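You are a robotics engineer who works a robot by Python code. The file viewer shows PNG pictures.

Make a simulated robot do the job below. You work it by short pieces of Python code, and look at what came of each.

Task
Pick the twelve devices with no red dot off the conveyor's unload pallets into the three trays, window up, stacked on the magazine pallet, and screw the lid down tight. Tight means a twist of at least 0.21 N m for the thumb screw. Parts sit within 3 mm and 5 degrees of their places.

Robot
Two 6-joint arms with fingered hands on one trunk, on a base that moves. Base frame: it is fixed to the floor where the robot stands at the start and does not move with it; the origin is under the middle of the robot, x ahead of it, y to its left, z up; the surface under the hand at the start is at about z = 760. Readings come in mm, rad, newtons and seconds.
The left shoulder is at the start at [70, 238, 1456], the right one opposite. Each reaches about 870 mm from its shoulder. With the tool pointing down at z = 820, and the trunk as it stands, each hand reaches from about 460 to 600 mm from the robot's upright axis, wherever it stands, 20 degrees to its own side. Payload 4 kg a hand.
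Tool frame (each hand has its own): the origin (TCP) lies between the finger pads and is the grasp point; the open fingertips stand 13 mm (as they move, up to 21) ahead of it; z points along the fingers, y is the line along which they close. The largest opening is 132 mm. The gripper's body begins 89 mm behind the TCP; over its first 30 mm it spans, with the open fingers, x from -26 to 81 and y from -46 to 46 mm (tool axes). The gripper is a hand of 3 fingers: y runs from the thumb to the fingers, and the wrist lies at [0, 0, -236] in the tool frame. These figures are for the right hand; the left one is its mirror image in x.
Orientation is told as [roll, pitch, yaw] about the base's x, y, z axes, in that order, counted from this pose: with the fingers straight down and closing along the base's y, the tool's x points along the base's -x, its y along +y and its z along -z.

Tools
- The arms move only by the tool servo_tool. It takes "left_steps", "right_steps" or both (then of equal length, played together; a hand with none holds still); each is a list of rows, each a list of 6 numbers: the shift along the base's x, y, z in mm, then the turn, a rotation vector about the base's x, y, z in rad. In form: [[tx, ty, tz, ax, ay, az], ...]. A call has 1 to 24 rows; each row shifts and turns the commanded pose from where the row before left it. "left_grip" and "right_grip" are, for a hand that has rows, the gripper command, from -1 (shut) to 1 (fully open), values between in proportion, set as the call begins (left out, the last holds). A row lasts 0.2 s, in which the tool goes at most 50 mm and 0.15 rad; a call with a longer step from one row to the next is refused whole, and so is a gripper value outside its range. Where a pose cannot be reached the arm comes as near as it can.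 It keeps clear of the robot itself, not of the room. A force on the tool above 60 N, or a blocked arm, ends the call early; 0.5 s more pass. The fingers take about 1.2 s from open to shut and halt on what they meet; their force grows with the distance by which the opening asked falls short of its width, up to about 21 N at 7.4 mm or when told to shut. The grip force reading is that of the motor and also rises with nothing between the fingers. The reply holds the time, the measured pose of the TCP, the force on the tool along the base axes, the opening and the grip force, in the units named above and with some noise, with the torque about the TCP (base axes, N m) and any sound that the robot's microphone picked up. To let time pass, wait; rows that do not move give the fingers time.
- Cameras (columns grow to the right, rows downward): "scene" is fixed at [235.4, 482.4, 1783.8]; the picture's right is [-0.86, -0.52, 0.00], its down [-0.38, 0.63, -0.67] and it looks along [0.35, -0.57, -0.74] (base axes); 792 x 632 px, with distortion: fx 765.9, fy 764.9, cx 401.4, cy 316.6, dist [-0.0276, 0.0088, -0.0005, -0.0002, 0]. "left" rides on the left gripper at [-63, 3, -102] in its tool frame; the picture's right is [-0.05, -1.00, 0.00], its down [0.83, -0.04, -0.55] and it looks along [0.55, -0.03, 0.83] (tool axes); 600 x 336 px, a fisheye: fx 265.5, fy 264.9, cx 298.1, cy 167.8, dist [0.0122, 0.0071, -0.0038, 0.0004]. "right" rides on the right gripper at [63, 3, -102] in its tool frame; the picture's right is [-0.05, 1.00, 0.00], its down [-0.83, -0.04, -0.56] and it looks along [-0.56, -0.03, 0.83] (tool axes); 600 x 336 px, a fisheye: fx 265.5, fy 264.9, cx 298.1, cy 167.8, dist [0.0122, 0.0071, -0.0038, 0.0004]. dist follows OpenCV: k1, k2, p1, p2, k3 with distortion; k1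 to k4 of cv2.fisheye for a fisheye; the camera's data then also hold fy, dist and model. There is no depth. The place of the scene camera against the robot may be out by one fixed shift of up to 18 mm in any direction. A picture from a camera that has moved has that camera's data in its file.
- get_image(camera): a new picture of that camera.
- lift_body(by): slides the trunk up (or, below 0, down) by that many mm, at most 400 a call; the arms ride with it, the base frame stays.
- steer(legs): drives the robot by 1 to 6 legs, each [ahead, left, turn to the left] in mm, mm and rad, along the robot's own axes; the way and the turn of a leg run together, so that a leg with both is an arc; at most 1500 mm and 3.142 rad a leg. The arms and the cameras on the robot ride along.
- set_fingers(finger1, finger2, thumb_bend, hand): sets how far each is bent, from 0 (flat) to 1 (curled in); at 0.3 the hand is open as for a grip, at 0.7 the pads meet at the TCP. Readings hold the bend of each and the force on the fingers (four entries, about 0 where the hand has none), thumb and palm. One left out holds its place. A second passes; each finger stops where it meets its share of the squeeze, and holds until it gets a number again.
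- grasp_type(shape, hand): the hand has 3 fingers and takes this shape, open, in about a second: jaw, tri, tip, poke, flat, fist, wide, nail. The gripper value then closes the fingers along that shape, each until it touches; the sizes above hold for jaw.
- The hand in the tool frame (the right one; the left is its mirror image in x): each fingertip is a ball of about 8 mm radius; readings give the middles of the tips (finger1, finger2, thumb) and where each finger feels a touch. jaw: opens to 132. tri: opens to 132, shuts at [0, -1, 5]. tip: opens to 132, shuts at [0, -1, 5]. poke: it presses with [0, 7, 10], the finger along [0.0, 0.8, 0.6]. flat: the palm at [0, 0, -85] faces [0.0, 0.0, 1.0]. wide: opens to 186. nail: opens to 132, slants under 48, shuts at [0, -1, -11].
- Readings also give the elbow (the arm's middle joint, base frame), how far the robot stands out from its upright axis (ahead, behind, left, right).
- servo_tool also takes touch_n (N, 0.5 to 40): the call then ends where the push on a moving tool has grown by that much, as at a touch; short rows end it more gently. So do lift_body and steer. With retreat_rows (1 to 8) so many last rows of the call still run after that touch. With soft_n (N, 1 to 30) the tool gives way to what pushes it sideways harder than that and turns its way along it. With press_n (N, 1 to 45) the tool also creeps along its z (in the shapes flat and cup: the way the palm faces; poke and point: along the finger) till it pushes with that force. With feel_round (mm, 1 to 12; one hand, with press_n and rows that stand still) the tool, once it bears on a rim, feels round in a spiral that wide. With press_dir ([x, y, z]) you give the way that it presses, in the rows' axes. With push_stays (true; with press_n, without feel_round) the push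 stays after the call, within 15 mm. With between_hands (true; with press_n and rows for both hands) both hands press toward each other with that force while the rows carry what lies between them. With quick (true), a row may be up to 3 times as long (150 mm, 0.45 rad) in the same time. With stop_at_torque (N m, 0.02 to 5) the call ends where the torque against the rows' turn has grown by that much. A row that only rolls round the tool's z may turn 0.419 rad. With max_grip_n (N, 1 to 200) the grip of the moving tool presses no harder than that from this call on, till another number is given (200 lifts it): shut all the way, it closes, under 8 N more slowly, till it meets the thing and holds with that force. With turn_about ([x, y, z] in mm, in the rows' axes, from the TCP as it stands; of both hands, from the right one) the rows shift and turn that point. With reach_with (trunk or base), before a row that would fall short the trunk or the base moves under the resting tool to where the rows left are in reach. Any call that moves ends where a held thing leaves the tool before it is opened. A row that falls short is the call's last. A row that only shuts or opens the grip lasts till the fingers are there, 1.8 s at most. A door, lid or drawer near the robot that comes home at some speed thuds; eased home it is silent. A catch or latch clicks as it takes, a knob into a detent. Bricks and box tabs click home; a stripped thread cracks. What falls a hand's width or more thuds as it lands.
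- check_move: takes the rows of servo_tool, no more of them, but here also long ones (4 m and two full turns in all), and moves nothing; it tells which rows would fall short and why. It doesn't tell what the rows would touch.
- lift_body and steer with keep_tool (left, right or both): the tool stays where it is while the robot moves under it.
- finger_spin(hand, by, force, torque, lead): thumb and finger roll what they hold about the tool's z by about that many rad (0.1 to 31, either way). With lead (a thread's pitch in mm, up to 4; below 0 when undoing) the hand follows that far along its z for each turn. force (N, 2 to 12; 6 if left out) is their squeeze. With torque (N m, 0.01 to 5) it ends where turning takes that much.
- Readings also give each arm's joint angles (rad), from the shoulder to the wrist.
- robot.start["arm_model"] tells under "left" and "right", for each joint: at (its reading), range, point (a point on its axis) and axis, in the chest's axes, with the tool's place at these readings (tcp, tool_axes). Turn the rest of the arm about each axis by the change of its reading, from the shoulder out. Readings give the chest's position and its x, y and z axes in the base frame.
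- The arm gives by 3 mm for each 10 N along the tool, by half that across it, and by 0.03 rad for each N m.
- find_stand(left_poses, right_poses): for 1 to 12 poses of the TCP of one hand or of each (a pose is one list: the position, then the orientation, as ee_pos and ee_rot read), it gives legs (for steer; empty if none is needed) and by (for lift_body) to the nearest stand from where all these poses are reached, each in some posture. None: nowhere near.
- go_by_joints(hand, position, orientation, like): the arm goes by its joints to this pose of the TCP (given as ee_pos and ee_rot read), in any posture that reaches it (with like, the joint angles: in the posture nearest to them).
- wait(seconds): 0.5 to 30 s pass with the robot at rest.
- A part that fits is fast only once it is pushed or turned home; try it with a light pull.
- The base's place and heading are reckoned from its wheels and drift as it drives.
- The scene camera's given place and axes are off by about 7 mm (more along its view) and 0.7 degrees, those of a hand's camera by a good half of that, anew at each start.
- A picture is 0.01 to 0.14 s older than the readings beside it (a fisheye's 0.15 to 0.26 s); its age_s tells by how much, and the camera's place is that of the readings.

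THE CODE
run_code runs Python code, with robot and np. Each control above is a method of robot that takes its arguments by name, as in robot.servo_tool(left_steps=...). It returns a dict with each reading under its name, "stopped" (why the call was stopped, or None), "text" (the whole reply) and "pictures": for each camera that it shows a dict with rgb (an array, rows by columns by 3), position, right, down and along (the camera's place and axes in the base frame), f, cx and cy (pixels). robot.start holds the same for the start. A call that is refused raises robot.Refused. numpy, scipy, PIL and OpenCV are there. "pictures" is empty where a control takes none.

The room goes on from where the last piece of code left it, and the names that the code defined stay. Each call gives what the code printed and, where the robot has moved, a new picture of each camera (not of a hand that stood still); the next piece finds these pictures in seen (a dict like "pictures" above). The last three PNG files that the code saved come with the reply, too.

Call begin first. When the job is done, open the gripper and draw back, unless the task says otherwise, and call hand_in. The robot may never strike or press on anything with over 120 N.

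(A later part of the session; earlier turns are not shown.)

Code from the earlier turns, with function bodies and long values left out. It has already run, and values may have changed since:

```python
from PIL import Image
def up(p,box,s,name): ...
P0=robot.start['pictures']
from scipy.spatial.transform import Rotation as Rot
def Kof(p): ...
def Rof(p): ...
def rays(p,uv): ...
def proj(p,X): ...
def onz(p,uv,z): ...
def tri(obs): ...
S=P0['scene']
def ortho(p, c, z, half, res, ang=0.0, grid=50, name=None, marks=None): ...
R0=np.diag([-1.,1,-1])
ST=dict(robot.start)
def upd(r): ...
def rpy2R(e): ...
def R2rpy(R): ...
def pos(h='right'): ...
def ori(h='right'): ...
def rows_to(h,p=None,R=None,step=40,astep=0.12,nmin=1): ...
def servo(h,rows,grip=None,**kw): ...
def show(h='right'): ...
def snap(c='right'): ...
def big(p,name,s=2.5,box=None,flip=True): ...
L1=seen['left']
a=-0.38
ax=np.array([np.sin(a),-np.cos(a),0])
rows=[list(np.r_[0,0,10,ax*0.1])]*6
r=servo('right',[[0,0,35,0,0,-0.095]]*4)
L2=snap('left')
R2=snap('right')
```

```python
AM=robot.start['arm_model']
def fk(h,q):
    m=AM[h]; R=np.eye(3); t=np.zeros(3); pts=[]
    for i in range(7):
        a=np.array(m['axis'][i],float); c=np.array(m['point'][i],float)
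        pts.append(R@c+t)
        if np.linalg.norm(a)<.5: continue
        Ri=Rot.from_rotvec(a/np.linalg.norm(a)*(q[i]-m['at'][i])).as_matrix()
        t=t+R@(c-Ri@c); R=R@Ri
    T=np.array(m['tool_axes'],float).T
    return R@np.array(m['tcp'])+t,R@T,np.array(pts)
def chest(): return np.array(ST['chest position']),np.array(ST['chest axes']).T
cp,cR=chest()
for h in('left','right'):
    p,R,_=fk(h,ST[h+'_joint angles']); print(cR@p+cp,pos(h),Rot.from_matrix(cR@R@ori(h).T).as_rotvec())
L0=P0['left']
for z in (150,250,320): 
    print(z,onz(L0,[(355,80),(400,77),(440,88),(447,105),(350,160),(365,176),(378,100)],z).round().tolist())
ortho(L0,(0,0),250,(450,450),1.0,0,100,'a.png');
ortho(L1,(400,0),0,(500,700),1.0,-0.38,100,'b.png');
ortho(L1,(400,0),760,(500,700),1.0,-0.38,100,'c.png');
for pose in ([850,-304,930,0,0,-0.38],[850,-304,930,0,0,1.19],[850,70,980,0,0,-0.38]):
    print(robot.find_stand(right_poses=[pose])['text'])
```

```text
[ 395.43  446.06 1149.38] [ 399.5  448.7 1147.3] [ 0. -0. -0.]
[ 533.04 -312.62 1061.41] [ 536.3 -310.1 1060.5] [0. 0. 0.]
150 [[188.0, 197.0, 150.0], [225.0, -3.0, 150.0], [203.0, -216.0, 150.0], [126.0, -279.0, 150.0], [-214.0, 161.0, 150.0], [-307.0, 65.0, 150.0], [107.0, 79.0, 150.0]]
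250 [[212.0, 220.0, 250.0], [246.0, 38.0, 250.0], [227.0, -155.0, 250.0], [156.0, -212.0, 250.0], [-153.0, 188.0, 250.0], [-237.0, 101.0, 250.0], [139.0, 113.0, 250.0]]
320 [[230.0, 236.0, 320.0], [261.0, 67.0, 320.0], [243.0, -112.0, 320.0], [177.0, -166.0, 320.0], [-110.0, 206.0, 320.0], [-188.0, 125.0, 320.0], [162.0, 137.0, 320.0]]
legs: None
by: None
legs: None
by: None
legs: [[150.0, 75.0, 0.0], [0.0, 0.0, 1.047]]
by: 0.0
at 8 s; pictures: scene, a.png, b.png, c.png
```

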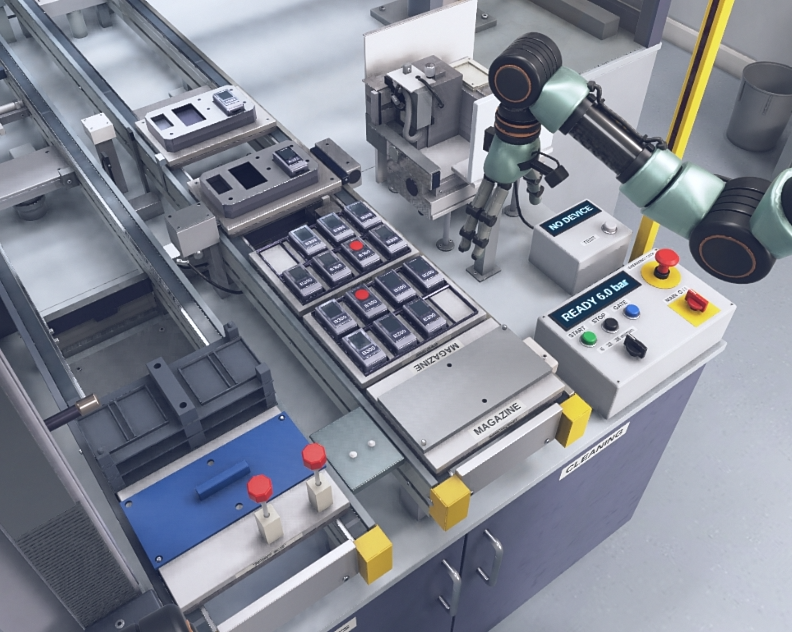

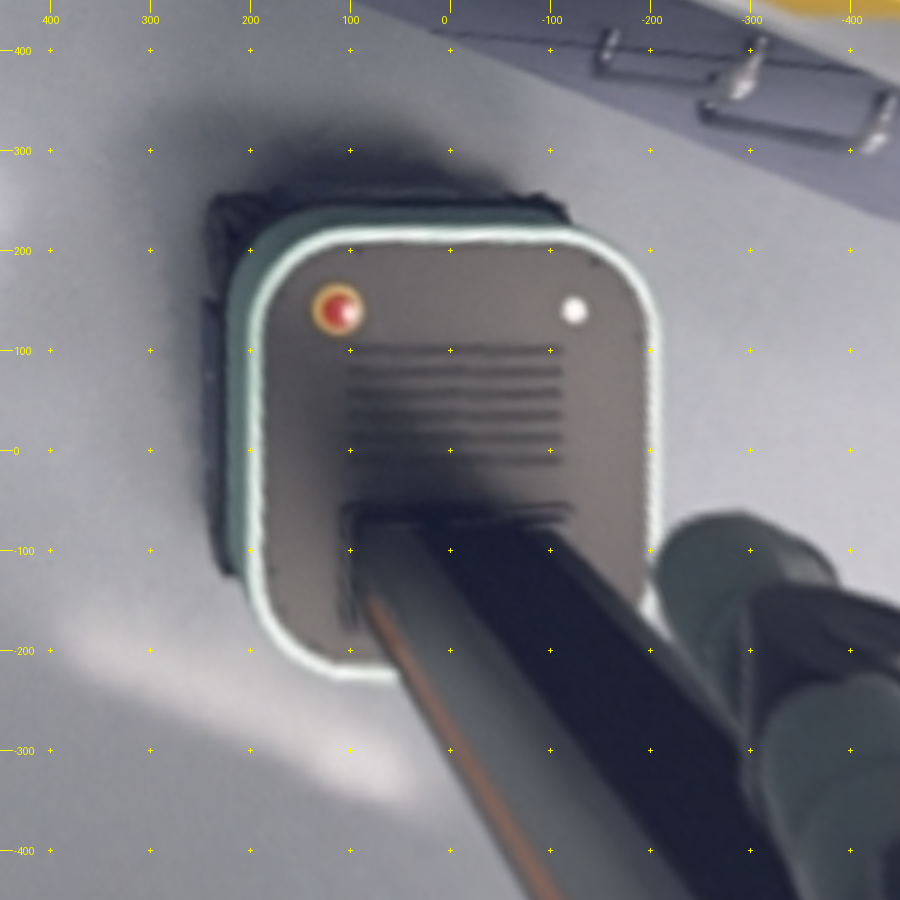

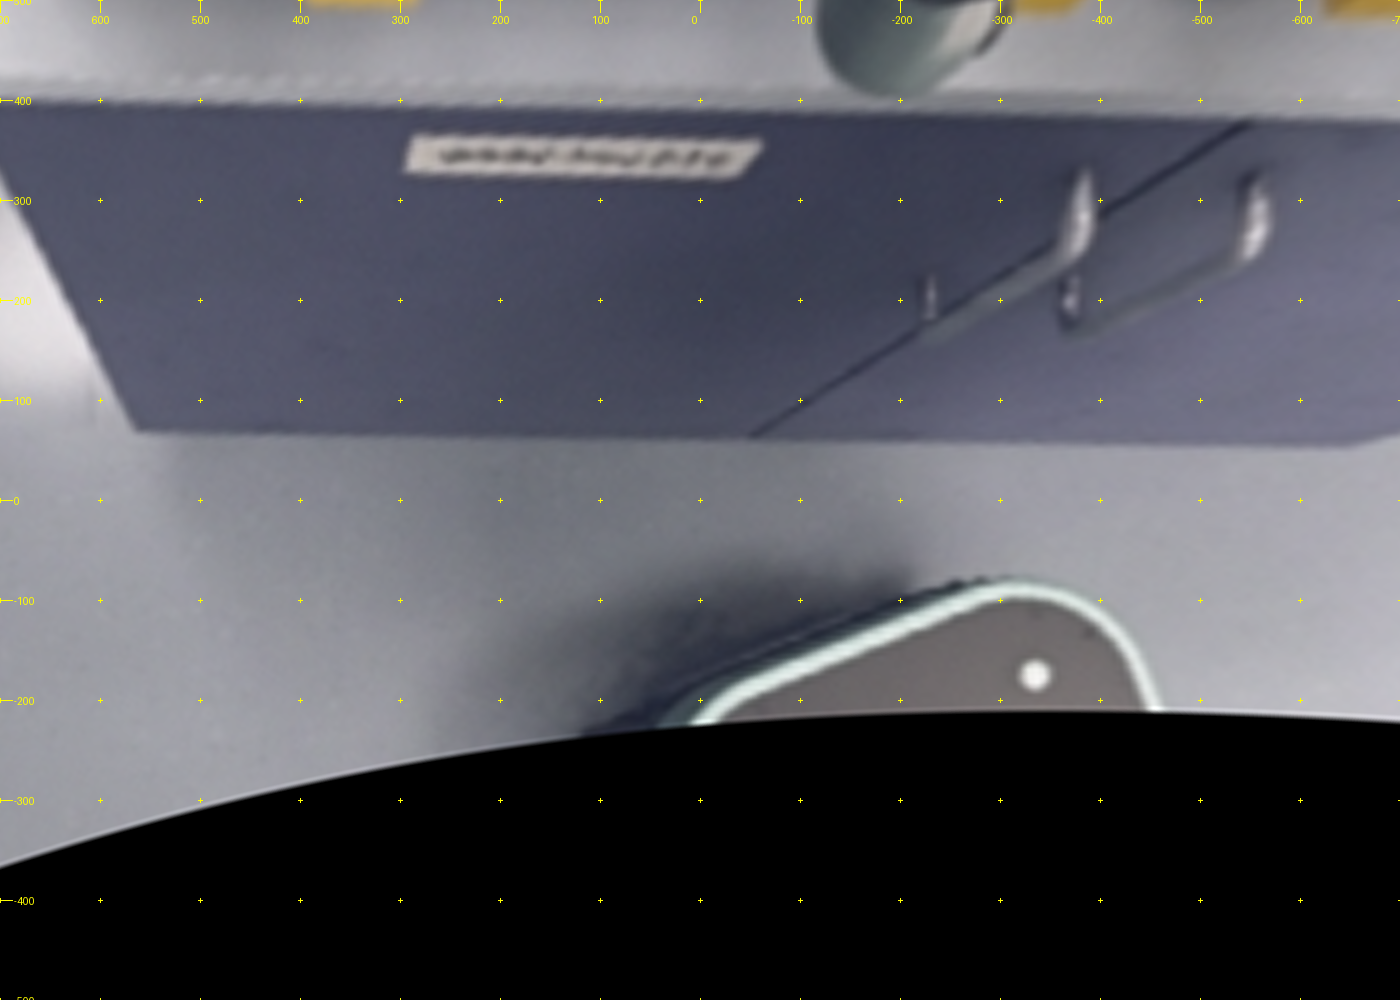

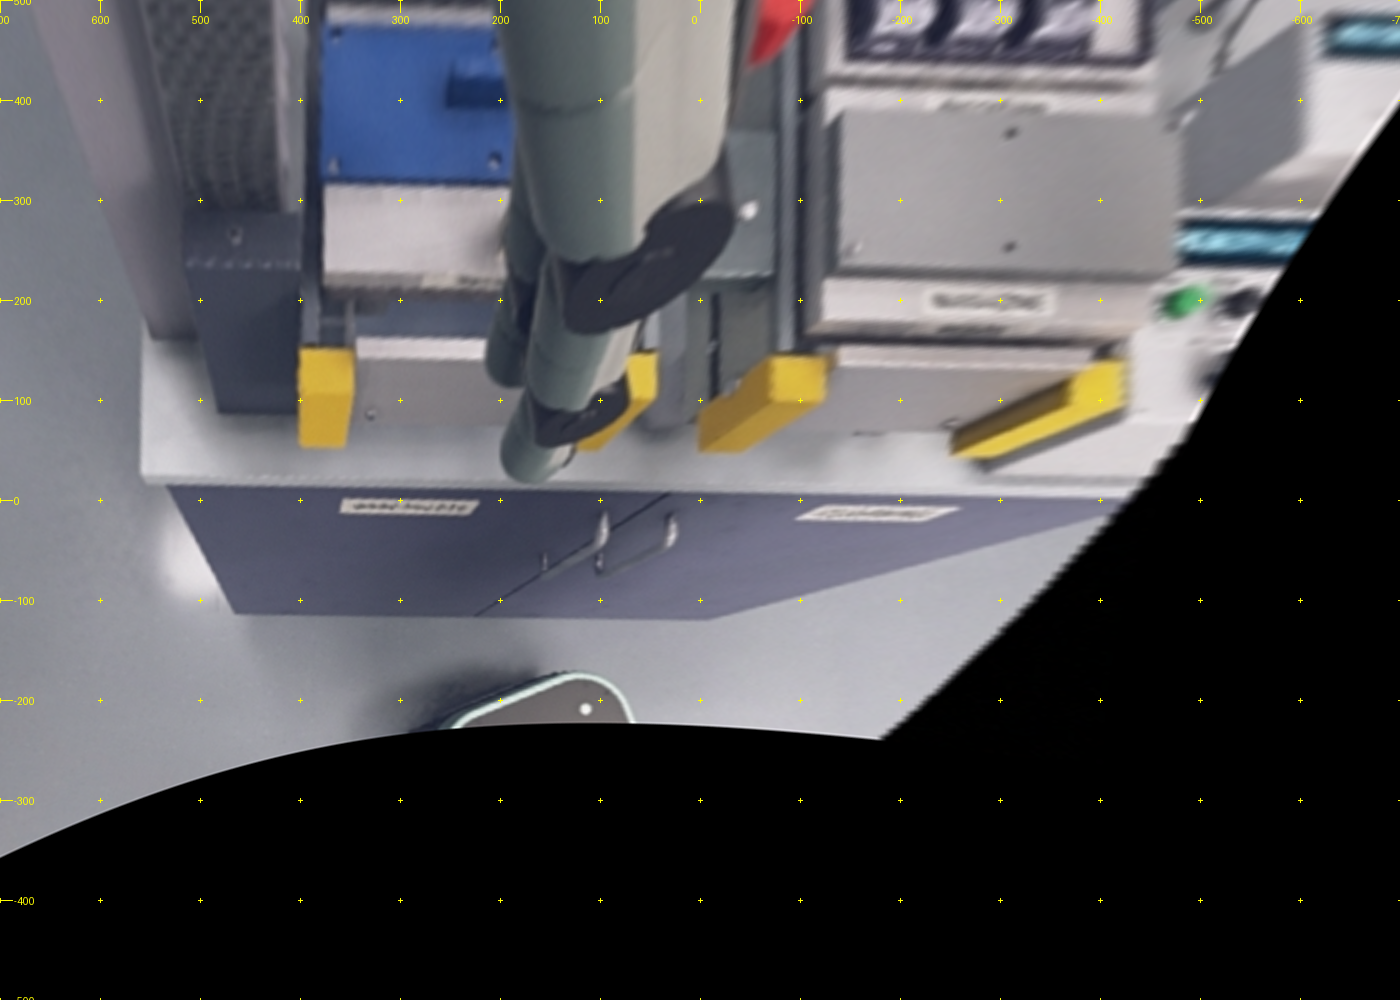

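```python
from scipy.optimize import least_squares
TH=-0.39
def W2B(u,v,z=None,th=None):
    th=TH if th is None else th
    c,s=np.cos(th),np.sin(th)
    return np.array([u*c-v*s,u*s+v*c]+([] if z is None else [z]))
def B2W(p):
    p=np.array(p,float); c,s=np.cos(TH),np.sin(TH); o=p.copy(); o[...,0]=p[...,0]*c+p[...,1]*s; o[...,1]=-p[...,0]*s+p[...,1]*c; return o
def rod(a,t):
    a=a/np.linalg.norm(a); K=np.array([[0,-a[2],a[1]],[a[2],0,-a[0]],[-a[1],a[0],0]]); return np.eye(3)+np.sin(t)*K+(1-np.cos(t))*K@K
def fk(h,q):
    m=AM[h]; R=np.eye(3); t=np.zeros(3); pts=[]
    for i in range(7):
        a=np.array(m['axis'][i],float); c=np.array(m['point'][i],float)
        pts.append(R@c+t)
        if i==2: continue
        Ri=rod(a,q[i]-m['at'][i]); t=t+R@(c-Ri@c); R=R@Ri
    return R@np.array(m['tcp'])+t,R@np.array(m['tool_axes'],float).T,np.array(pts)
def fkJ(h,q):
    m=AM[h]; R=np.eye(3); t=np.zeros(3); pts=[];axs=[]
    for i in (0,1,3,4,5,6):
        a=np.array(m['axis'][i],float); c=np.array(m['point'][i],float)
        pts.append(R@c+t); axs.append(R@a)
        Ri=rod(a,q[i]-m['at'][i]); t=t+R@(c-Ri@c); R=R@Ri
    p=R@np.array(m['tcp'])+t; axs=np.array(axs)
    return p,R@np.array(m['tool_axes'],float).T,np.r_[np.cross(axs,p-np.array(pts)).T,200*axs.T]
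IDX=[0,1,3,4,5,6]
def ik(h,p,R,q0):
    q=np.array(q0,float)
    for it in range(60):
        a,B,J=fkJ(h,q); e=np.r_[p-a,200*Rot.from_matrix(R@B.T).as_rotvec()]
        if np.linalg.norm(e)<.3: return q
        dq=np.linalg.solve(J.T@J+100*np.eye(6),J.T@e); dq*=min(1,.4/np.abs(dq).max()); q[IDX]+=dq
    return None
def marg(h,q):
    r=np.array(AM[h]['range']); return np.minimum(q-r[:,0],r[:,1]-q)[IDX]
# reach map for tool-down, in chest frame
for dz in (-570,-480,-400,-340):
    print('dz',dz,' rows x=650..-250, cols y=100..-850')
    for x in range(650,-251,-75):
        s='';q0=AM['right']['at']
        for y in range(100,-851,-50):
            best=None
            for seed in (AM['right']['at'],[0,1.0,0,1.2,1.2,-1.4,-1.],[1.2,1.0,0,1.2,1.2,-1.4,-1.]):
                q=ik('right',np.array([x,y,dz]),R0,seed)
                if q is not None:
                    m=marg('right',q)[:5].min()
                    if best is None or m>best: best=m
                    if m>0: break
            s+='  . ' if best is None else ('  x ' if best<0 else '%4d'%(best*100))
        print('%5d'%x,s)
```

```text
dz -570  rows x=650..-250, cols y=100..-850
  650   .   .   .   .   .   .   .   .   .   .   .   .   .   .   .   .   .   .   .   . 
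  575   .   .   .    9  16  24  33  42  51  59  50  .   .   .   .   .   .   .   .   . 
  500   .   x   x    1  10  20  31  42  46  49  53  58  64  49  .   .   .   .   .   . 
  425   x   x   x   x    2  15  29  38  40  44  49  54  60  65  71  .   .   .   .   . 
  350   x   x   x   x   x    8  26  38  41  46  54  62  69  74  77  79  34  .   .   . 
  275   x   x   x   x   x    0  22  43  48  56  64  64  62  64  70  83  79  .   .   . 
  200   x   x   x   x   x   x   18  38  39  42  37  30  24  22  27  41  62  56  .   . 
  125   .   .   x   x   x   x   15  22  20  15   7  x   .   .   .   x   24  59  .   . 
   50   .   .   .   x   x   x   x   x   x   x   x   x   .   .   .   x   x   33  .   . 
  -25   x   x   x   x   x   x   x   x   x   x   x   x   x   .   x   x   x   22  .   . 
 -100   x   x   x   x   x   x   x   x   x   x   x   x   x   x   x   x   x   29  .   . 
 -175   x   x   x   x   x   x   x   x   x   x   x   x   x   x   x   x   x   .   .   . 
 -250   x   x   x   x   x   x   x   x   x   x   x   x   x   x   x   x   .   .   .   . 
dz -480  rows x=650..-250, cols y=100..-850
  650   .   .   .   .   .   24  33  41  37  .   .   .   .   .   .   .   .   .   .   . 
  575   .   x   x    3  12  21  30  29  30  33  37  43  52  .   .   .   .   .   .   . 
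  500   x   x   x   x    3  16  17  16  18  21  26  32  38  44  52  .   .   .   .   . 
  425   x   x   x   x   x    7  11  10  13  19  27  35  42  48  52  55  43  .   .   . 
  350   x   x   x   x   x   x   11   9  15  26  40  55  67  74  76  72  67  41  .   . 
  275   .   .   .   x   x   x   12  15  25  30  37  .   .   .   .   .   54  81  .   . 
  200   .   .   .   .   .   x    1   8  10  16  .   .   .   .   .   .   .   .   55  . 
  125   .   .   .   .   .   x   x   x    1  .   .   .   .   .   .   .   .   .   30  . 
   50   .   .   .   .   .   .   x   x   x   .   .   .   .   .   .   .   .   .   x   . 
  -25   .   .   .   .   .   x   x   x   x   .   .   .   .   .   .   .   .   .   x   . 
 -100   .   .   .   .   x   x   x   x   x   x   .   .   .   .   .   .   .   x    7  . 
 -175   x   x   x   x   x   x   x   x   x   x   x   x   x   .   .   x   x   x   .   . 
 -250   x   x   x   x   x   x   x   x   x   x   x   x   x   x   x   x   x   .   .   . 
dz -400  rows x=650..-250, cols y=100..-850
  650   .   .   .    9  16  24  29  29  30  34  41  .   .   .   .   .   .   .   .   . 
  575   x   x   x   x    8   9   7   6   8  10  15  20  27  37  .   .   .   .   .   . 
  500   x   x   x   x   x   x   x   x   x    0   6  12  19  25  31  41  .   .   .   . 
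  425   x   x   x   x   x   x   x   x   x   x   10  22  31  38  40  41  43  .   .   . 
  350   .   .   .   x   x   x   x   x   x   13  40  49  .   .   .   .   68  54  .   . 
  275   .   .   .   .   .   x   x   x    6  .   .   .   .   .   .   .   .   .   63  . 
  200   .   .   .   .   .   .   x   x   .   .   .   .   .   .   .   .   .   .   .   . 
  125   .   .   .   .   .   .   x   x   .   .   .   .   .   .   .   .   .   .   .   36
   50   .   .   .   .   .   .   .   x   .   .   .   .   .   .   .   .   .   .   .    1
  -25   .   .   .   .   .   .   x   x   .   .   .   .   .   .   .   .   .   .   .   . 
 -100   .   .   .   .   x   x   x   x   x   .   .   .   .   .   .   .   .   .   .   . 
 -175   x   x   x   x   x   x   x   x   x   x   x   x   x   .   .   .   .   x   x   . 
 -250   x   x   x   x   x   x   x   x   x   x   x   x   x   x   x   x   x   x   .   . 
dz -340  rows x=650..-250, cols y=100..-850
  650   .   .    1   7  15  16  13  13  14  17  23  33  .   .   .   .   .   .   .   . 
  575   x   x   x   x   x   x   x   x   x   x    0   5  12  21  36  .   .   .   .   . 
  500   x   x   x   x   x   x   x   x   x   x   x   x    6  12  17  25  .   .   .   . 
  425   x   x   x   x   x   x   x   x   x   x   x   13  25  32  33  32  31  40  .   . 
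  350   .   .   .   .   x   x   x   x   x    9  .   .   .   .   .   .   .   32  31  . 
  275   .   .   .   .   .   .   x   x   x   .   .   .   .   .   .   .   .   .   .   . 
  200   .   .   .   .   .   .   .   x   .   .   .   .   .   .   .   .   .   .   .   40
  125   .   .   .   .   .   .   .   x   .   .   .   .   .   .   .   .   .   .   .   . 
   50   .   .   .   .   .   .   .   x   .   .   .   .   .   .   .   .   .   .   .   . 
  -25   .   .   .   .   .   .   x   x   .   .   .   .   .   .   .   .   .   .   .   . 
 -100   .   .   .   .   .   x   x   x   x   .   .   .   .   .   .   .   .   .   .   . 
 -175   .   .   .   x   x   x   x   x   x   x   x   .   .   .   .   .   .   .   x   . 
 -250   x   x   x   x   x   x   x   x   x   x   x   x   .   .   .   x   x   x   .   .
at 8 s; pictures: none, as the robot has not moved
```

```python
def rodv(a,t):
    a=np.array(a,float);a=a/np.linalg.norm(a); K=np.array([[0,-a[2],a[1]],[a[2],0,-a[0]],[-a[1],a[0],0]])
    return np.eye(3)+np.sin(t)[...,None,None]*K+(1-np.cos(t))[...,None,None]*(K@K)
def wrap(a): return (a+np.pi)%(2*np.pi)-np.pi
def solve_rot(a,v,d,val,sg):
    # angle t with d.(Rot(a,t) v)=val
    a=np.array(a,float);a=a/np.linalg.norm(a)
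    vp=(v@a)[...,None]*a; A=((v-vp)*d).sum(-1); B=(np.cross(a,v)*d).sum(-1); C=val-(vp*d).sum(-1)
    x=C/np.hypot(A,B); 
    return wrap(np.arctan2(B,A)+sg*np.arccos(np.where(np.abs(x)<=1,x,np.nan))),x
def angle_about(a,v,w):
    a=np.array(a,float);a=a/np.linalg.norm(a); v=v-(v@a)[...,None]*a; w=w-(w@a)[...,None]*a
    return np.arctan2(np.cross(v,w)@a,(v*w).sum(-1))
def ikv(h,P,R):
    m=AM[h]; ax=np.array(m['axis'],float); pt=np.array(m['point'],float); at=np.array(m['at']); T0=np.array(m['tool_axes'],float).T
    P=np.array(P,float); R=np.broadcast_to(R,P.shape[:-1]+(3,3))
    wt=T0.T@(pt[5]-m['tcp']); w=P+R@wt-pt[1]; e=pt[3]-pt[1]; f=pt[5]-pt[3]
    val=((w*w).sum(-1)-e@e-f@f)/2
    f_=np.broadcast_to(f,w.shape)
    a,_=solve_rot(ax[3],f_,e,val,1); b,_=solve_rot(ax[3],f_,e,val,-1)
    t3=np.where(np.abs(a+at[3]-1.5)<np.abs(b+at[3]-1.5),a,b)
    R3=rodv(ax[3],t3); v=e+R3@f; out=[]
    a0=ax[0]/np.linalg.norm(ax[0])
    for sg in(1,-1):
        t1,x=solve_rot(ax[1],v,a0,w@a0,sg); R1=rodv(ax[1],t1); v1=np.einsum('...ij,...j->...i',R1,v)
        t0=angle_about(a0,v1,w); Ra=rodv(a0,t0)@R1@R3
        Rw=np.swapaxes(Ra,-1,-2)@R@T0.T
        z=Rw@ax[6]; a4=ax[4]/np.linalg.norm(ax[4])
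        for s2 in(1,-1):
            t5,_=solve_rot(ax[5],np.broadcast_to(ax[6],w.shape),a4,z@a4,s2); R5=rodv(ax[5],t5)
            t4=angle_about(a4,R5@ax[6],z); R45=rodv(a4,t4)@R5
            Rr_=np.swapaxes(R45,-1,-2)@Rw
            t6=angle_about(ax[6],np.broadcast_to(ax[5],w.shape),Rr_@ax[5])
            q=wrap(np.stack([t0,t1,0*t0,t3,t4,t5,t6],-1)+at); out.append(q)
    return np.stack(out,0)
def margv(h,Q,yaw=False):
    r=np.array(AM[h]['range']); M=np.minimum(Q-r[:,0],r[:,1]-Q); 
    M[...,3]=np.minimum(M[...,3],Q[...,3]-0.55)
    M[...,1]=np.minimum(M[...,1],1.5-Q[...,1])
    M=M[...,[0,1,3,4,5]+([6] if yaw else [])].min(-1); return np.nan_to_num(M,nan=-1)
Q=ikv('right',np.array([[533.1,-311,-466.3],[400,-400,-500]]),R0);print(Q[:,0],Q[:,1])
def stand_score(h,poses,hd,ur,vr,zs=(1490,1440,1390,1340,1290),br=0):
    # poses: list of groups of W points (each group must be reached with a single trunk height)
    c,s=np.cos(hd),np.sin(hd); tot=np.full(np.shape(ur),9.)
    for g in poses:
        best=np.full(np.shape(ur),-9.)
        for zc in zs:
            m=np.full(np.shape(ur),9.)
            for (u,v,z) in g:
                du=u-ur;dv=v-vr; P=np.stack([c*du+s*dv-4,-s*du+c*dv,np.full(np.shape(ur),z-zc)],-1)
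                m=np.minimum(m,margv(h,ikv(h,P,R0)).max(0))
            best=np.maximum(best,m)
        tot=np.minimum(tot,best)
    return tot
def search(h,poses,hds=range(0,121,10)):
    for hd in hds:
        a=np.radians(hd); ext=max(abs(np.cos(a))*235+abs(np.sin(a))*215,0)
        umax=433-ext-20
        U,V=np.meshgrid(umax-np.arange(0,300,20.),np.arange(-600,800,20.),indexing='ij')
        sc=stand_score(h,poses,a,U,V); i=np.unravel_index(sc.argmax(),sc.shape)
        print(hd,'umax %.0f'%umax,'best %.2f'%sc[i],'u %.0f v %.0f'%(U[i],V[i]))
dev=[[(u,v,925),(u,v,985)] for u in(640,870) for v in(-25,145)]
mag=[[(520,v,925),(520,v,1030)] for v in(-25,57,145)]
tr=[[(760,410,930),(760,410,1040)],[(520,57,925),(520,57,1040)]]
lid=[[(580,415,925),(580,415,1040)],[(520,57,1000),(520,57,1050)]]
scr=[[(520,340,980),(520,340,1060)],[(520,410,980),(520,410,1060)],[(480,57,1000),(480,57,1120)],[(560,57,1000),(560,57,1120)]]
for n,g in dict(devmag=dev+mag,dev=dev,tr=tr,lid=lid,scr=scr).items():
    print(n); search('right',g)
```

```text
[[-1.33  2.96  0.    1.4  -0.11  0.41  1.5 ]
 [-1.33  2.96  0.    1.4   3.03 -0.41 -1.65]
 [ 0.41  0.18  0.    1.4  -2.97  1.81  1.54]
 [ 0.41  0.18  0.    1.4   0.17 -1.81 -1.6 ]] [[-1.29  2.56  0.    1.75 -1.19  0.16  2.19]
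 [-1.29  2.56  0.    1.75  1.95 -0.16 -0.95]
 [-0.05  0.58  0.    1.75 -2.56  1.67  1.67]
 [-0.05  0.58  0.    1.75  0.58 -1.67 -1.48]]
devmag
0 umax 178 best -1.00 u 178 v -600
10 umax 144 best -0.12 u 144 v 280
20 umax 119 best 0.03 u 119 v 240
30 umax 102 best 0.03 u 102 v 160
40 umax 95 best 0.04 u 95 v 60
50 umax 97 best 0.04 u 97 v -20
60 umax 109 best 0.04 u 109 v -120
70 umax 131 best 0.08 u 91 v -140
80 umax 160 best 0.11 u 120 v -220
90 umax 198 best 0.13 u 178 v -320
100 umax 160 best -0.85 u 160 v 240
110 umax 131 best -0.93 u 131 v 140
120 umax 109 best -1.00 u 109 v -600
dev
0 umax 178 best -1.00 u 178 v -600
10 umax 144 best -0.12 u 144 v 280
20 umax 119 best 0.09 u 119 v 260
30 umax 102 best 0.17 u 102 v 280
40 umax 95 best 0.20 u 95 v 140
50 umax 97 best 0.20 u 97 v 40
60 umax 109 best 0.21 u 109 v -60
70 umax 131 best 0.22 u 131 v -140
80 umax 160 best 0.25 u 160 v -220
90 umax 198 best 0.21 u 198 v -320
100 umax 160 best -0.79 u 160 v 240
110 umax 131 best -0.83 u 131 v 140
120 umax 109 best -1.00 u 109 v -600
tr
0 umax 178 best 0.21 u 178 v 720
10 umax 144 best 0.13 u 124 v 400
20 umax 119 best 0.12 u 119 v 320
30 umax 102 best 0.08 u 102 v 220
40 umax 95 best 0.07 u 95 v 160
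50 umax 97 best 0.10 u 97 v 100
60 umax 109 best 0.05 u 109 v 20
70 umax 131 best 0.04 u 131 v -40
80 umax 160 best 0.07 u 160 v -100
90 umax 198 best 0.07 u 198 v -180
100 umax 160 best -0.71 u -80 v 400
110 umax 131 best -0.56 u -9 v 340
120 umax 109 best -0.56 u 69 v 340
lid
0 umax 178 best 0.22 u -2 v 600
10 umax 144 best 0.22 u -36 v 540
20 umax 119 best 0.24 u -81 v 620
30 umax 102 best 0.22 u 2 v 260
40 umax 95 best 0.20 u 35 v 160
50 umax 97 best 0.18 u 77 v 80
60 umax 109 best 0.16 u 69 v 0
70 umax 131 best 0.13 u 111 v -60
80 umax 160 best 0.12 u 160 v -160
90 umax 198 best 0.12 u 178 v -200
100 umax 160 best -0.93 u 160 v 560
110 umax 131 best -0.92 u 131 v 500
120 umax 109 best -0.58 u -131 v 260
scr
0 umax 178 best 0.10 u -42 v 540
10 umax 144 best 0.12 u -76 v 460
20 umax 119 best 0.17 u -121 v 380
30 umax 102 best 0.19 u -158 v 300
40 umax 95 best 0.18 u -105 v 160
50 umax 97 best 0.16 u -3 v 20
60 umax 109 best 0.15 u 9 v -60
70 umax 131 best 0.10 u 51 v -140
80 umax 160 best -0.03 u 100 v -220
90 umax 198 best -0.11 u 178 v -280
100 umax 160 best -0.96 u 160 v 540
110 umax 131 best -0.90 u 131 v 500
120 umax 109 best -0.89 u 109 v 440
at 8 s; pictures: none, as the robot has not moved
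```

```python
print('wall',onz(L1,[(480,200),(550,20),(350,325)],0).round(), B2W(onz(L1,[(480,200),(550,20),(350,325)],0)).round())
print('L0 wall',onz(L0,[(60,5),(57,100),(62,200),(110,235),(320,245),(200,235),(490,268)],0).round())
big(L0,'a.png',flip=False)
ortho(L0,(-300,300),0,(1200,1400),2.5,0,200,'b.png');
```

```text
wall [[1668. 1614.    0.]
 [ 368. 1966.    0.]
 [3475.  562.    0.]] [[ 929. 2127.    0.]
 [-408. 1958.    0.]
 [3000. 1841.    0.]]
L0 wall [[  655.  1799.     0.]
 [   73.  1996.     0.]
 [ -818.  2442.     0.]
 [-1170.  2022.     0.]
 [-1043.   215.     0.]
 [-1010.  1103.     0.]
 [-1560. -1711.     0.]]
at 8 s; pictures: a.png, b.png
```

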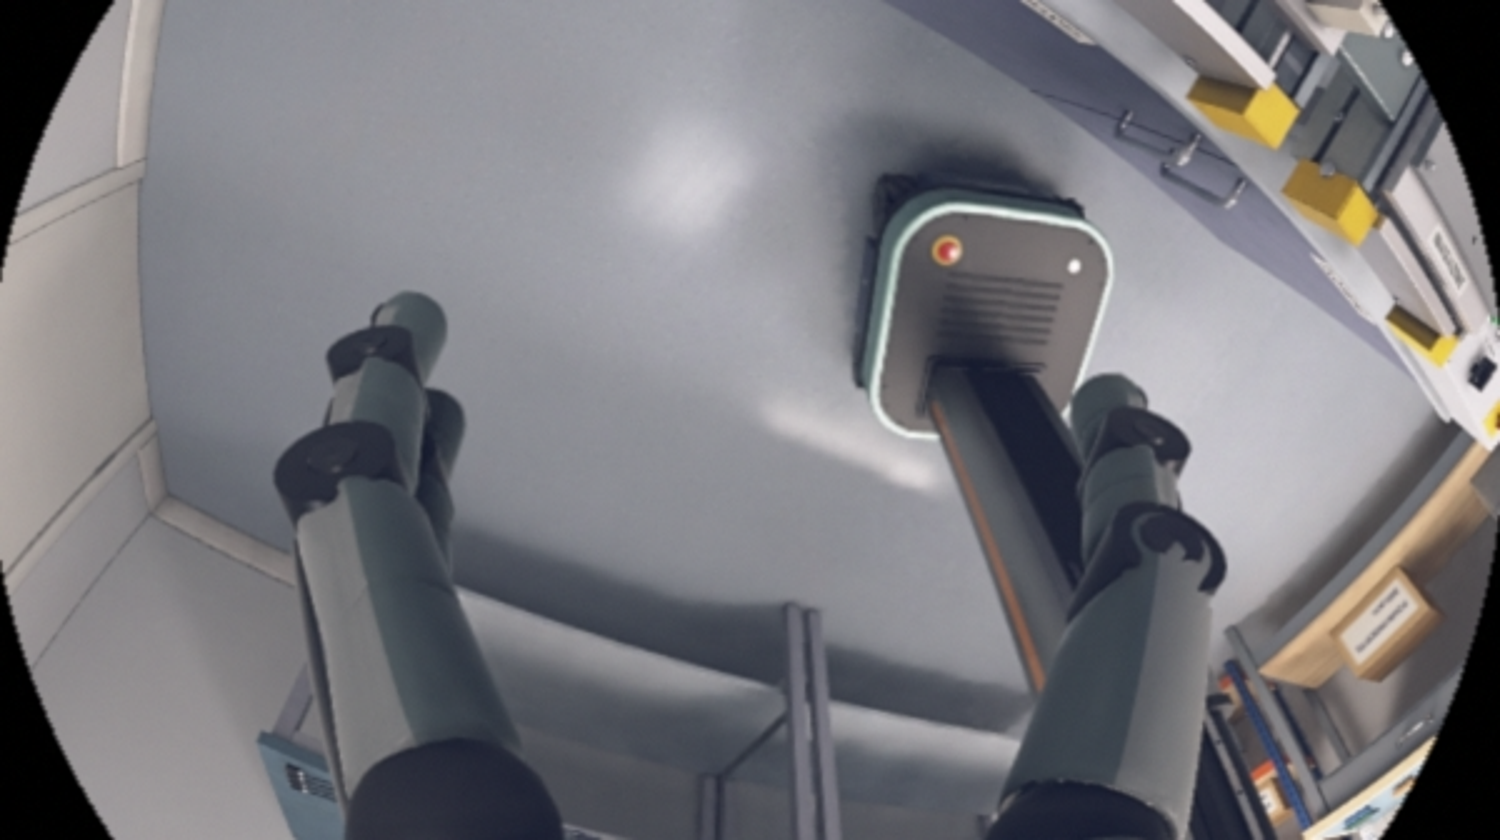

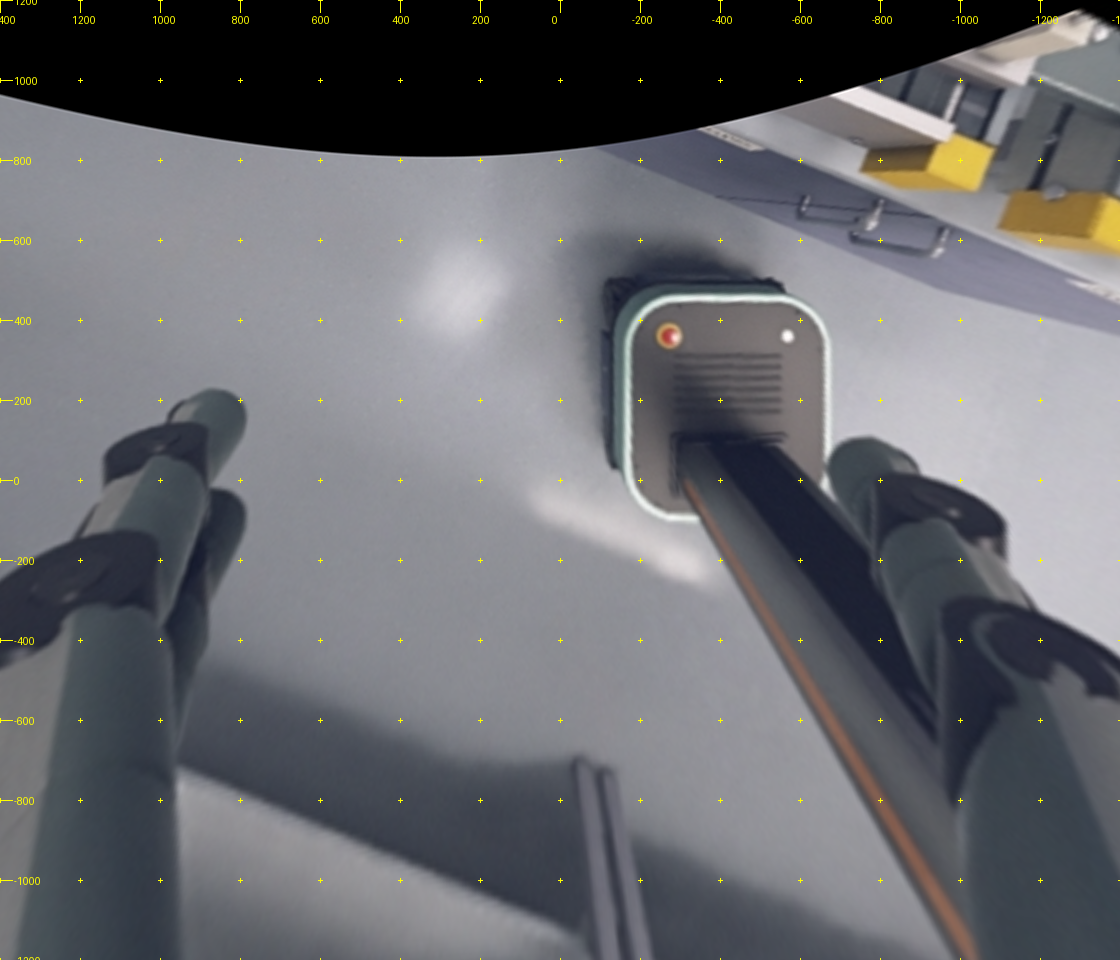

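```python
upd(robot.lift_body(by=35)); upd(robot.grasp_type(shape='wide',hand='right'))
d=W2B(70,0)
r=upd(robot.steer(legs=[[float(d[0]),float(d[1]),0],[0,0,0.52]])); print(r['text'])
```

```text
time_s: 13.1
left_ee_pos: [187.8, 559.2, 1181.8]
left_ee_rot: [0.005, 0.024, -2.839]
left_ft_force: [0.0, 0.0, 0.5]
left_torque: [0.0, 0.0, -0.01]
left_width: 131.9
left_grip_force: 0.0
left_shape: jaw
left_bend: [0.3, 0.3, 0.3]
left_finger forces: [0.1, 0.0, 0.1, 0.0, 0.0, 0.0]
left_fingertips: [[-11.6, 73.8, 4.8], [12.0, 74.0, 4.8], [0.0, -74.5, 3.7]]
left_joint angles: [-0.208, 1.567, 0.0, 2.018, 1.475, -1.361, -1.335]
left_elbow: [-128.7, 507.2, 1480.6]
right_ee_pos: [683.6, -29.3, 1094.9]
right_ee_rot: [-0.002, -0.003, 0.317]
right_ft_force: [-0.8, -0.3, -0.3]
right_torque: [-0.02, -0.01, 0.01]
right_width: 185.5
right_grip_force: 0.1
right_shape: wide
right_bend: [0.02, 0.02, 0.0]
right_finger forces: [0.1, 0.1, 0.1, 0.0, 0.1, 0.0]
right_fingertips: [[11.5, 101.9, -12.1], [-11.7, 102.0, -12.0], [0.9, -101.5, -16.5]]
right_joint angles: [0.463, 0.208, 0.0, 1.562, 0.206, -2.021, -1.372]
right_elbow: [419.0, -172.3, 1217.6]
trunk travel left (down, up): [-934.0, 6.0]
robot x, y, heading: [65.5, -25.1, 0.522]
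stands out: [578.0, 256.0, 623.0, 423.0]
chest position: [66.3, -23.8, 1487.3]
chest axes: [[0.8675, 0.4974, -0.0019], [-0.4974, 0.8675, -0.0006], [0.0013, 0.0015, 1.0]]
at 13 s; pictures: scene, right, left
```

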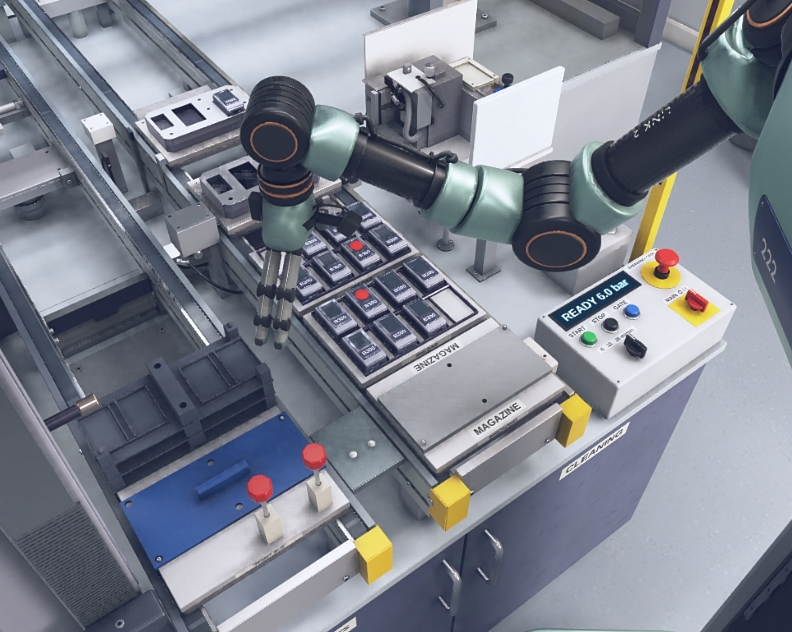

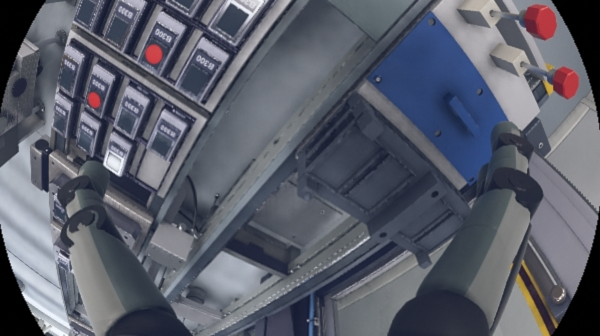

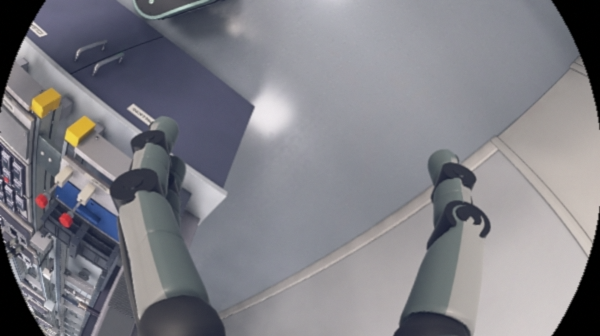

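```python
PICS=[]
def snap(c='right',keep=True,wait=0.5,n=1):
    if wait: upd(robot.wait(seconds=wait))
    ims=[];ps=[];es=[]
    for i in range(n):
        r=robot.get_image(camera=c); upd(r); p=dict(r['pictures'][c]); ims.append(p['rgb'].astype(np.float32)); ps.append(pos()); es.append(ori())
    p['rgb']=np.clip(np.mean(ims,0)+.5,0,255).astype(np.uint8)
    p['tcp']=np.mean(ps,0); p['R']=Rot.from_matrix(np.array(es)).mean().as_matrix(); p['base']=list(ST['robot x, y, heading']); p['cam']=c
    if keep: PICS.append(p); p['id']=len(PICS)-1
    return p
def path_margin(h,rows):
    cp,cR=chest(); p=pos(h);R=ori(h); q=np.array(ST[h+'_joint angles']); out=[]
    a,B,_=fk(h,q); off=a-cR.T@(p-cp)
    for r_ in rows:
        p=p+np.array(r_[:3]); R=Rot.from_rotvec(r_[3:]).as_matrix()@R
        q=ik(h,cR.T@(p-cp)+off,cR.T@R,q)
        if q is None: return -9,None
        out.append(marg(h,q))
    out=np.array(out); return out.min(),q
def go(p=None,R=None,h='right',step=40,astep=0.12,grip=None,check=True,quiet=False,**kw):
    rows=rows_to(h,p,R,step,astep)
    if check:
        tot=np.sum(rows,0); t=robot.check_move(**{h+'_steps':[list(map(float,tot))]})['text']
        if not t.startswith('every row'):
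            print('NOT MOVED:',t.split('\n')[0]); raise RuntimeError('reach')
    r=servo(h,rows,grip,**kw)
    if not quiet: showW(h)
    return r
def goW(u,v,z,yaw=None,pitch=0.,**kw):
    R=None if yaw is None else Rot.from_euler('z',TH+yaw).as_matrix()@Rot.from_euler('y',pitch).as_matrix()@R0
    return go(W2B(u,v,z),R,**kw)
def showW(h='right'):
    e=np.array(ST[h+'_ee_rot']); print('W',B2W(pos(h)).round(1),'rp',e[:2].round(3).tolist(),'yawW %.3f'%wrap(e[2]-TH),'F',B2W(ST[h+'_ft_force']).round(1),'w',ST[h+'_width'],'gf',ST[h+'_grip_force'],'j',np.round(ST[h+'_joint angles'],2).tolist())
A=snap(n=3)
for n,a,b in [('s1',(260,486),(566,82)),('s2',(314,454),(541,22)),('lidh1',(210.7,462.7),(438,133)),('lidh2',(238.7,506),(476,92)),('trayh',(183,405),(434,194)),('red1',(362,294),(154,55)),('red2',(355.6,245.3),(94,100))]:
    X,e=tri([(S,a),(A,b)]); print(n,B2W(X),e)
big(A,'a.png')
```

```text
s1 [ 466.67  402.41 1032.03] [array([6. , 1.7]), array([-0. ,  7.4])]
s2 [ 467.45  332.25 1032.75] [array([5.3, 0.5]), array([0.8, 7.7])]
lidh1 [597.1  419.57 922.89] [array([4.6, 2.4]), array([-0.3,  5.2])]
lidh2 [523.05 418.98 920.02] [array([5. , 1.7]), array([0.1, 5.1])]
trayh [644.83 420.26 995.78] [array([3.7, 3.2]), array([-1.1,  5.5])]
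red1 [698.53 112.68 970.43] [array([ 2.8, -1. ]), array([3.2, 3.2])]
red2 [ 676.37  136.54 1096.19] [array([ 0.5, -0.8]), array([2.5, 0.1])]
at 14 s; pictures: scene, a.png
```

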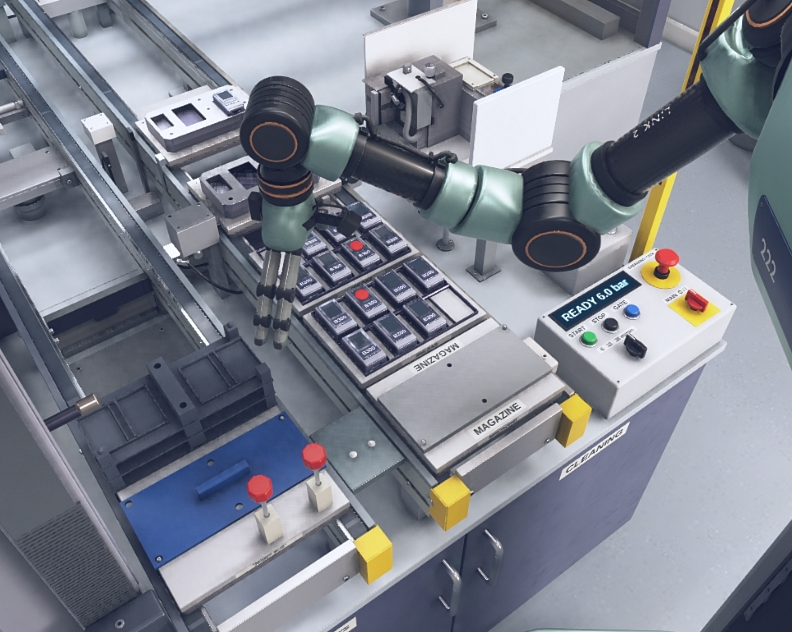

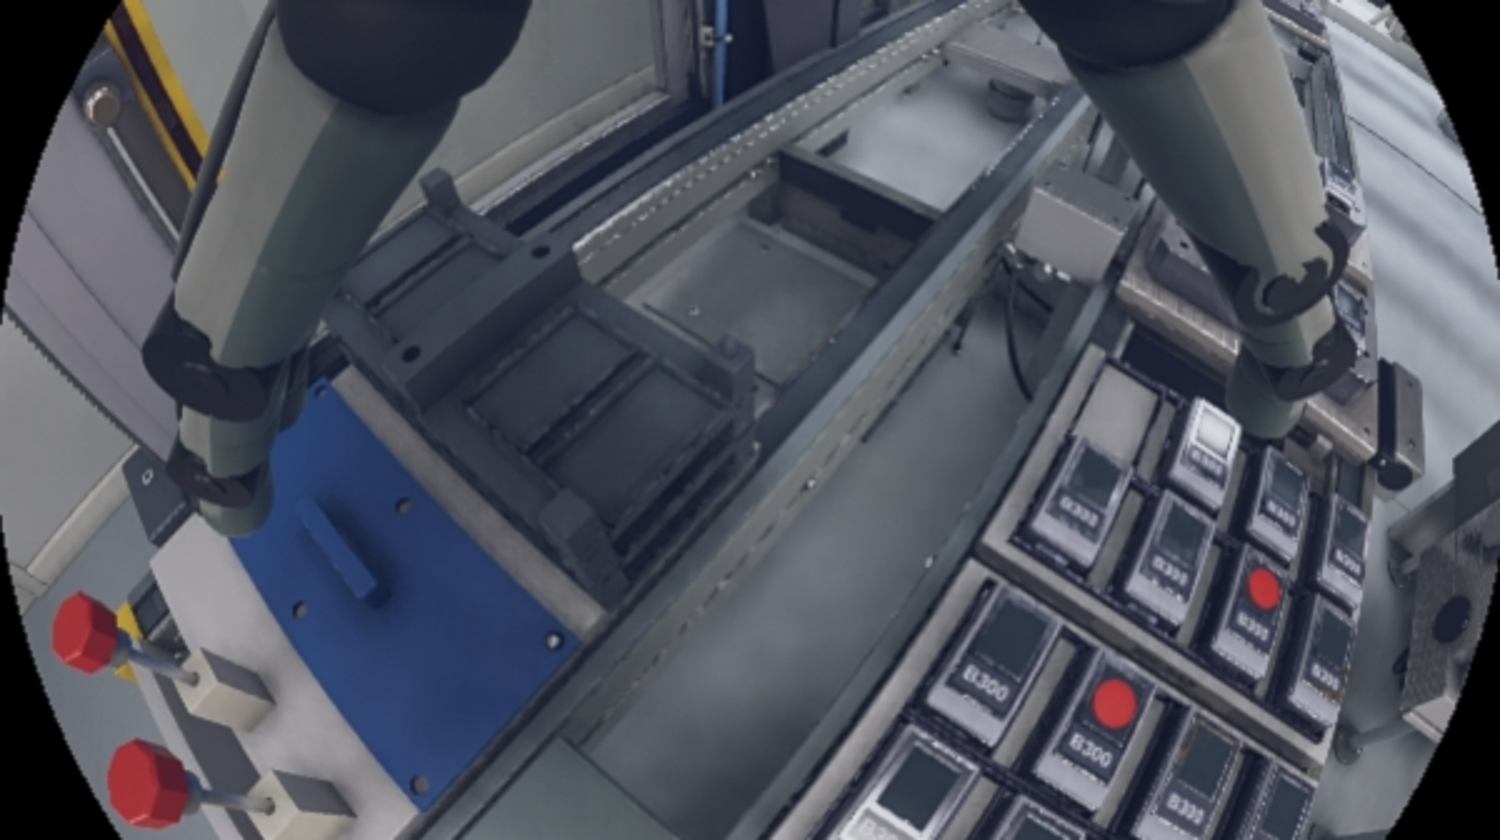

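```python
X,e=tri([(S,(97,402)),(A,(599.5-100/2.5,335.5-105/2.5))]); print('rod tip',B2W(X),e)
goW(640,200,1050,0); snap(n=3)
goW(620,100,1040,0); snap(n=3)
goW(540,60,1030,0); snap(n=3)
big(PICS[-1],'a.png');big(PICS[-2],'b.png');big(PICS[-3],'c.png')
```

```text
rod tip [ 590.62  512.66 1139.74] [array([2.2, 3. ]), array([-1.1,  3.7])]
W [ 640.1  199.5 1049.5] rp [-0.001, -0.001] yawW 0.000 F [-0.   0.3  0.1] w 185.5 gf 0.1 j [0.33, 0.27, 0.0, 1.59, 0.27, -1.92, -0.65]
W [ 620.7  100.8 1040. ] rp [-0.001, -0.001] yawW 0.003 F [ 0.  -0.1  0.7] w 185.5 gf 0.0 j [0.02, 0.56, 0.0, 1.87, 0.58, -1.84, -0.5]
W [ 540.6   59.2 1027.7] rp [-0.001, -0.003] yawW 0.003 F [-0.1 -0.4 -0.2] w 185.5 gf 0.0 j [-0.26, 0.58, 0.0, 2.14, 0.57, -1.78, -0.35]
at 19 s; pictures: scene, right, a.png, b.png, c.png
```

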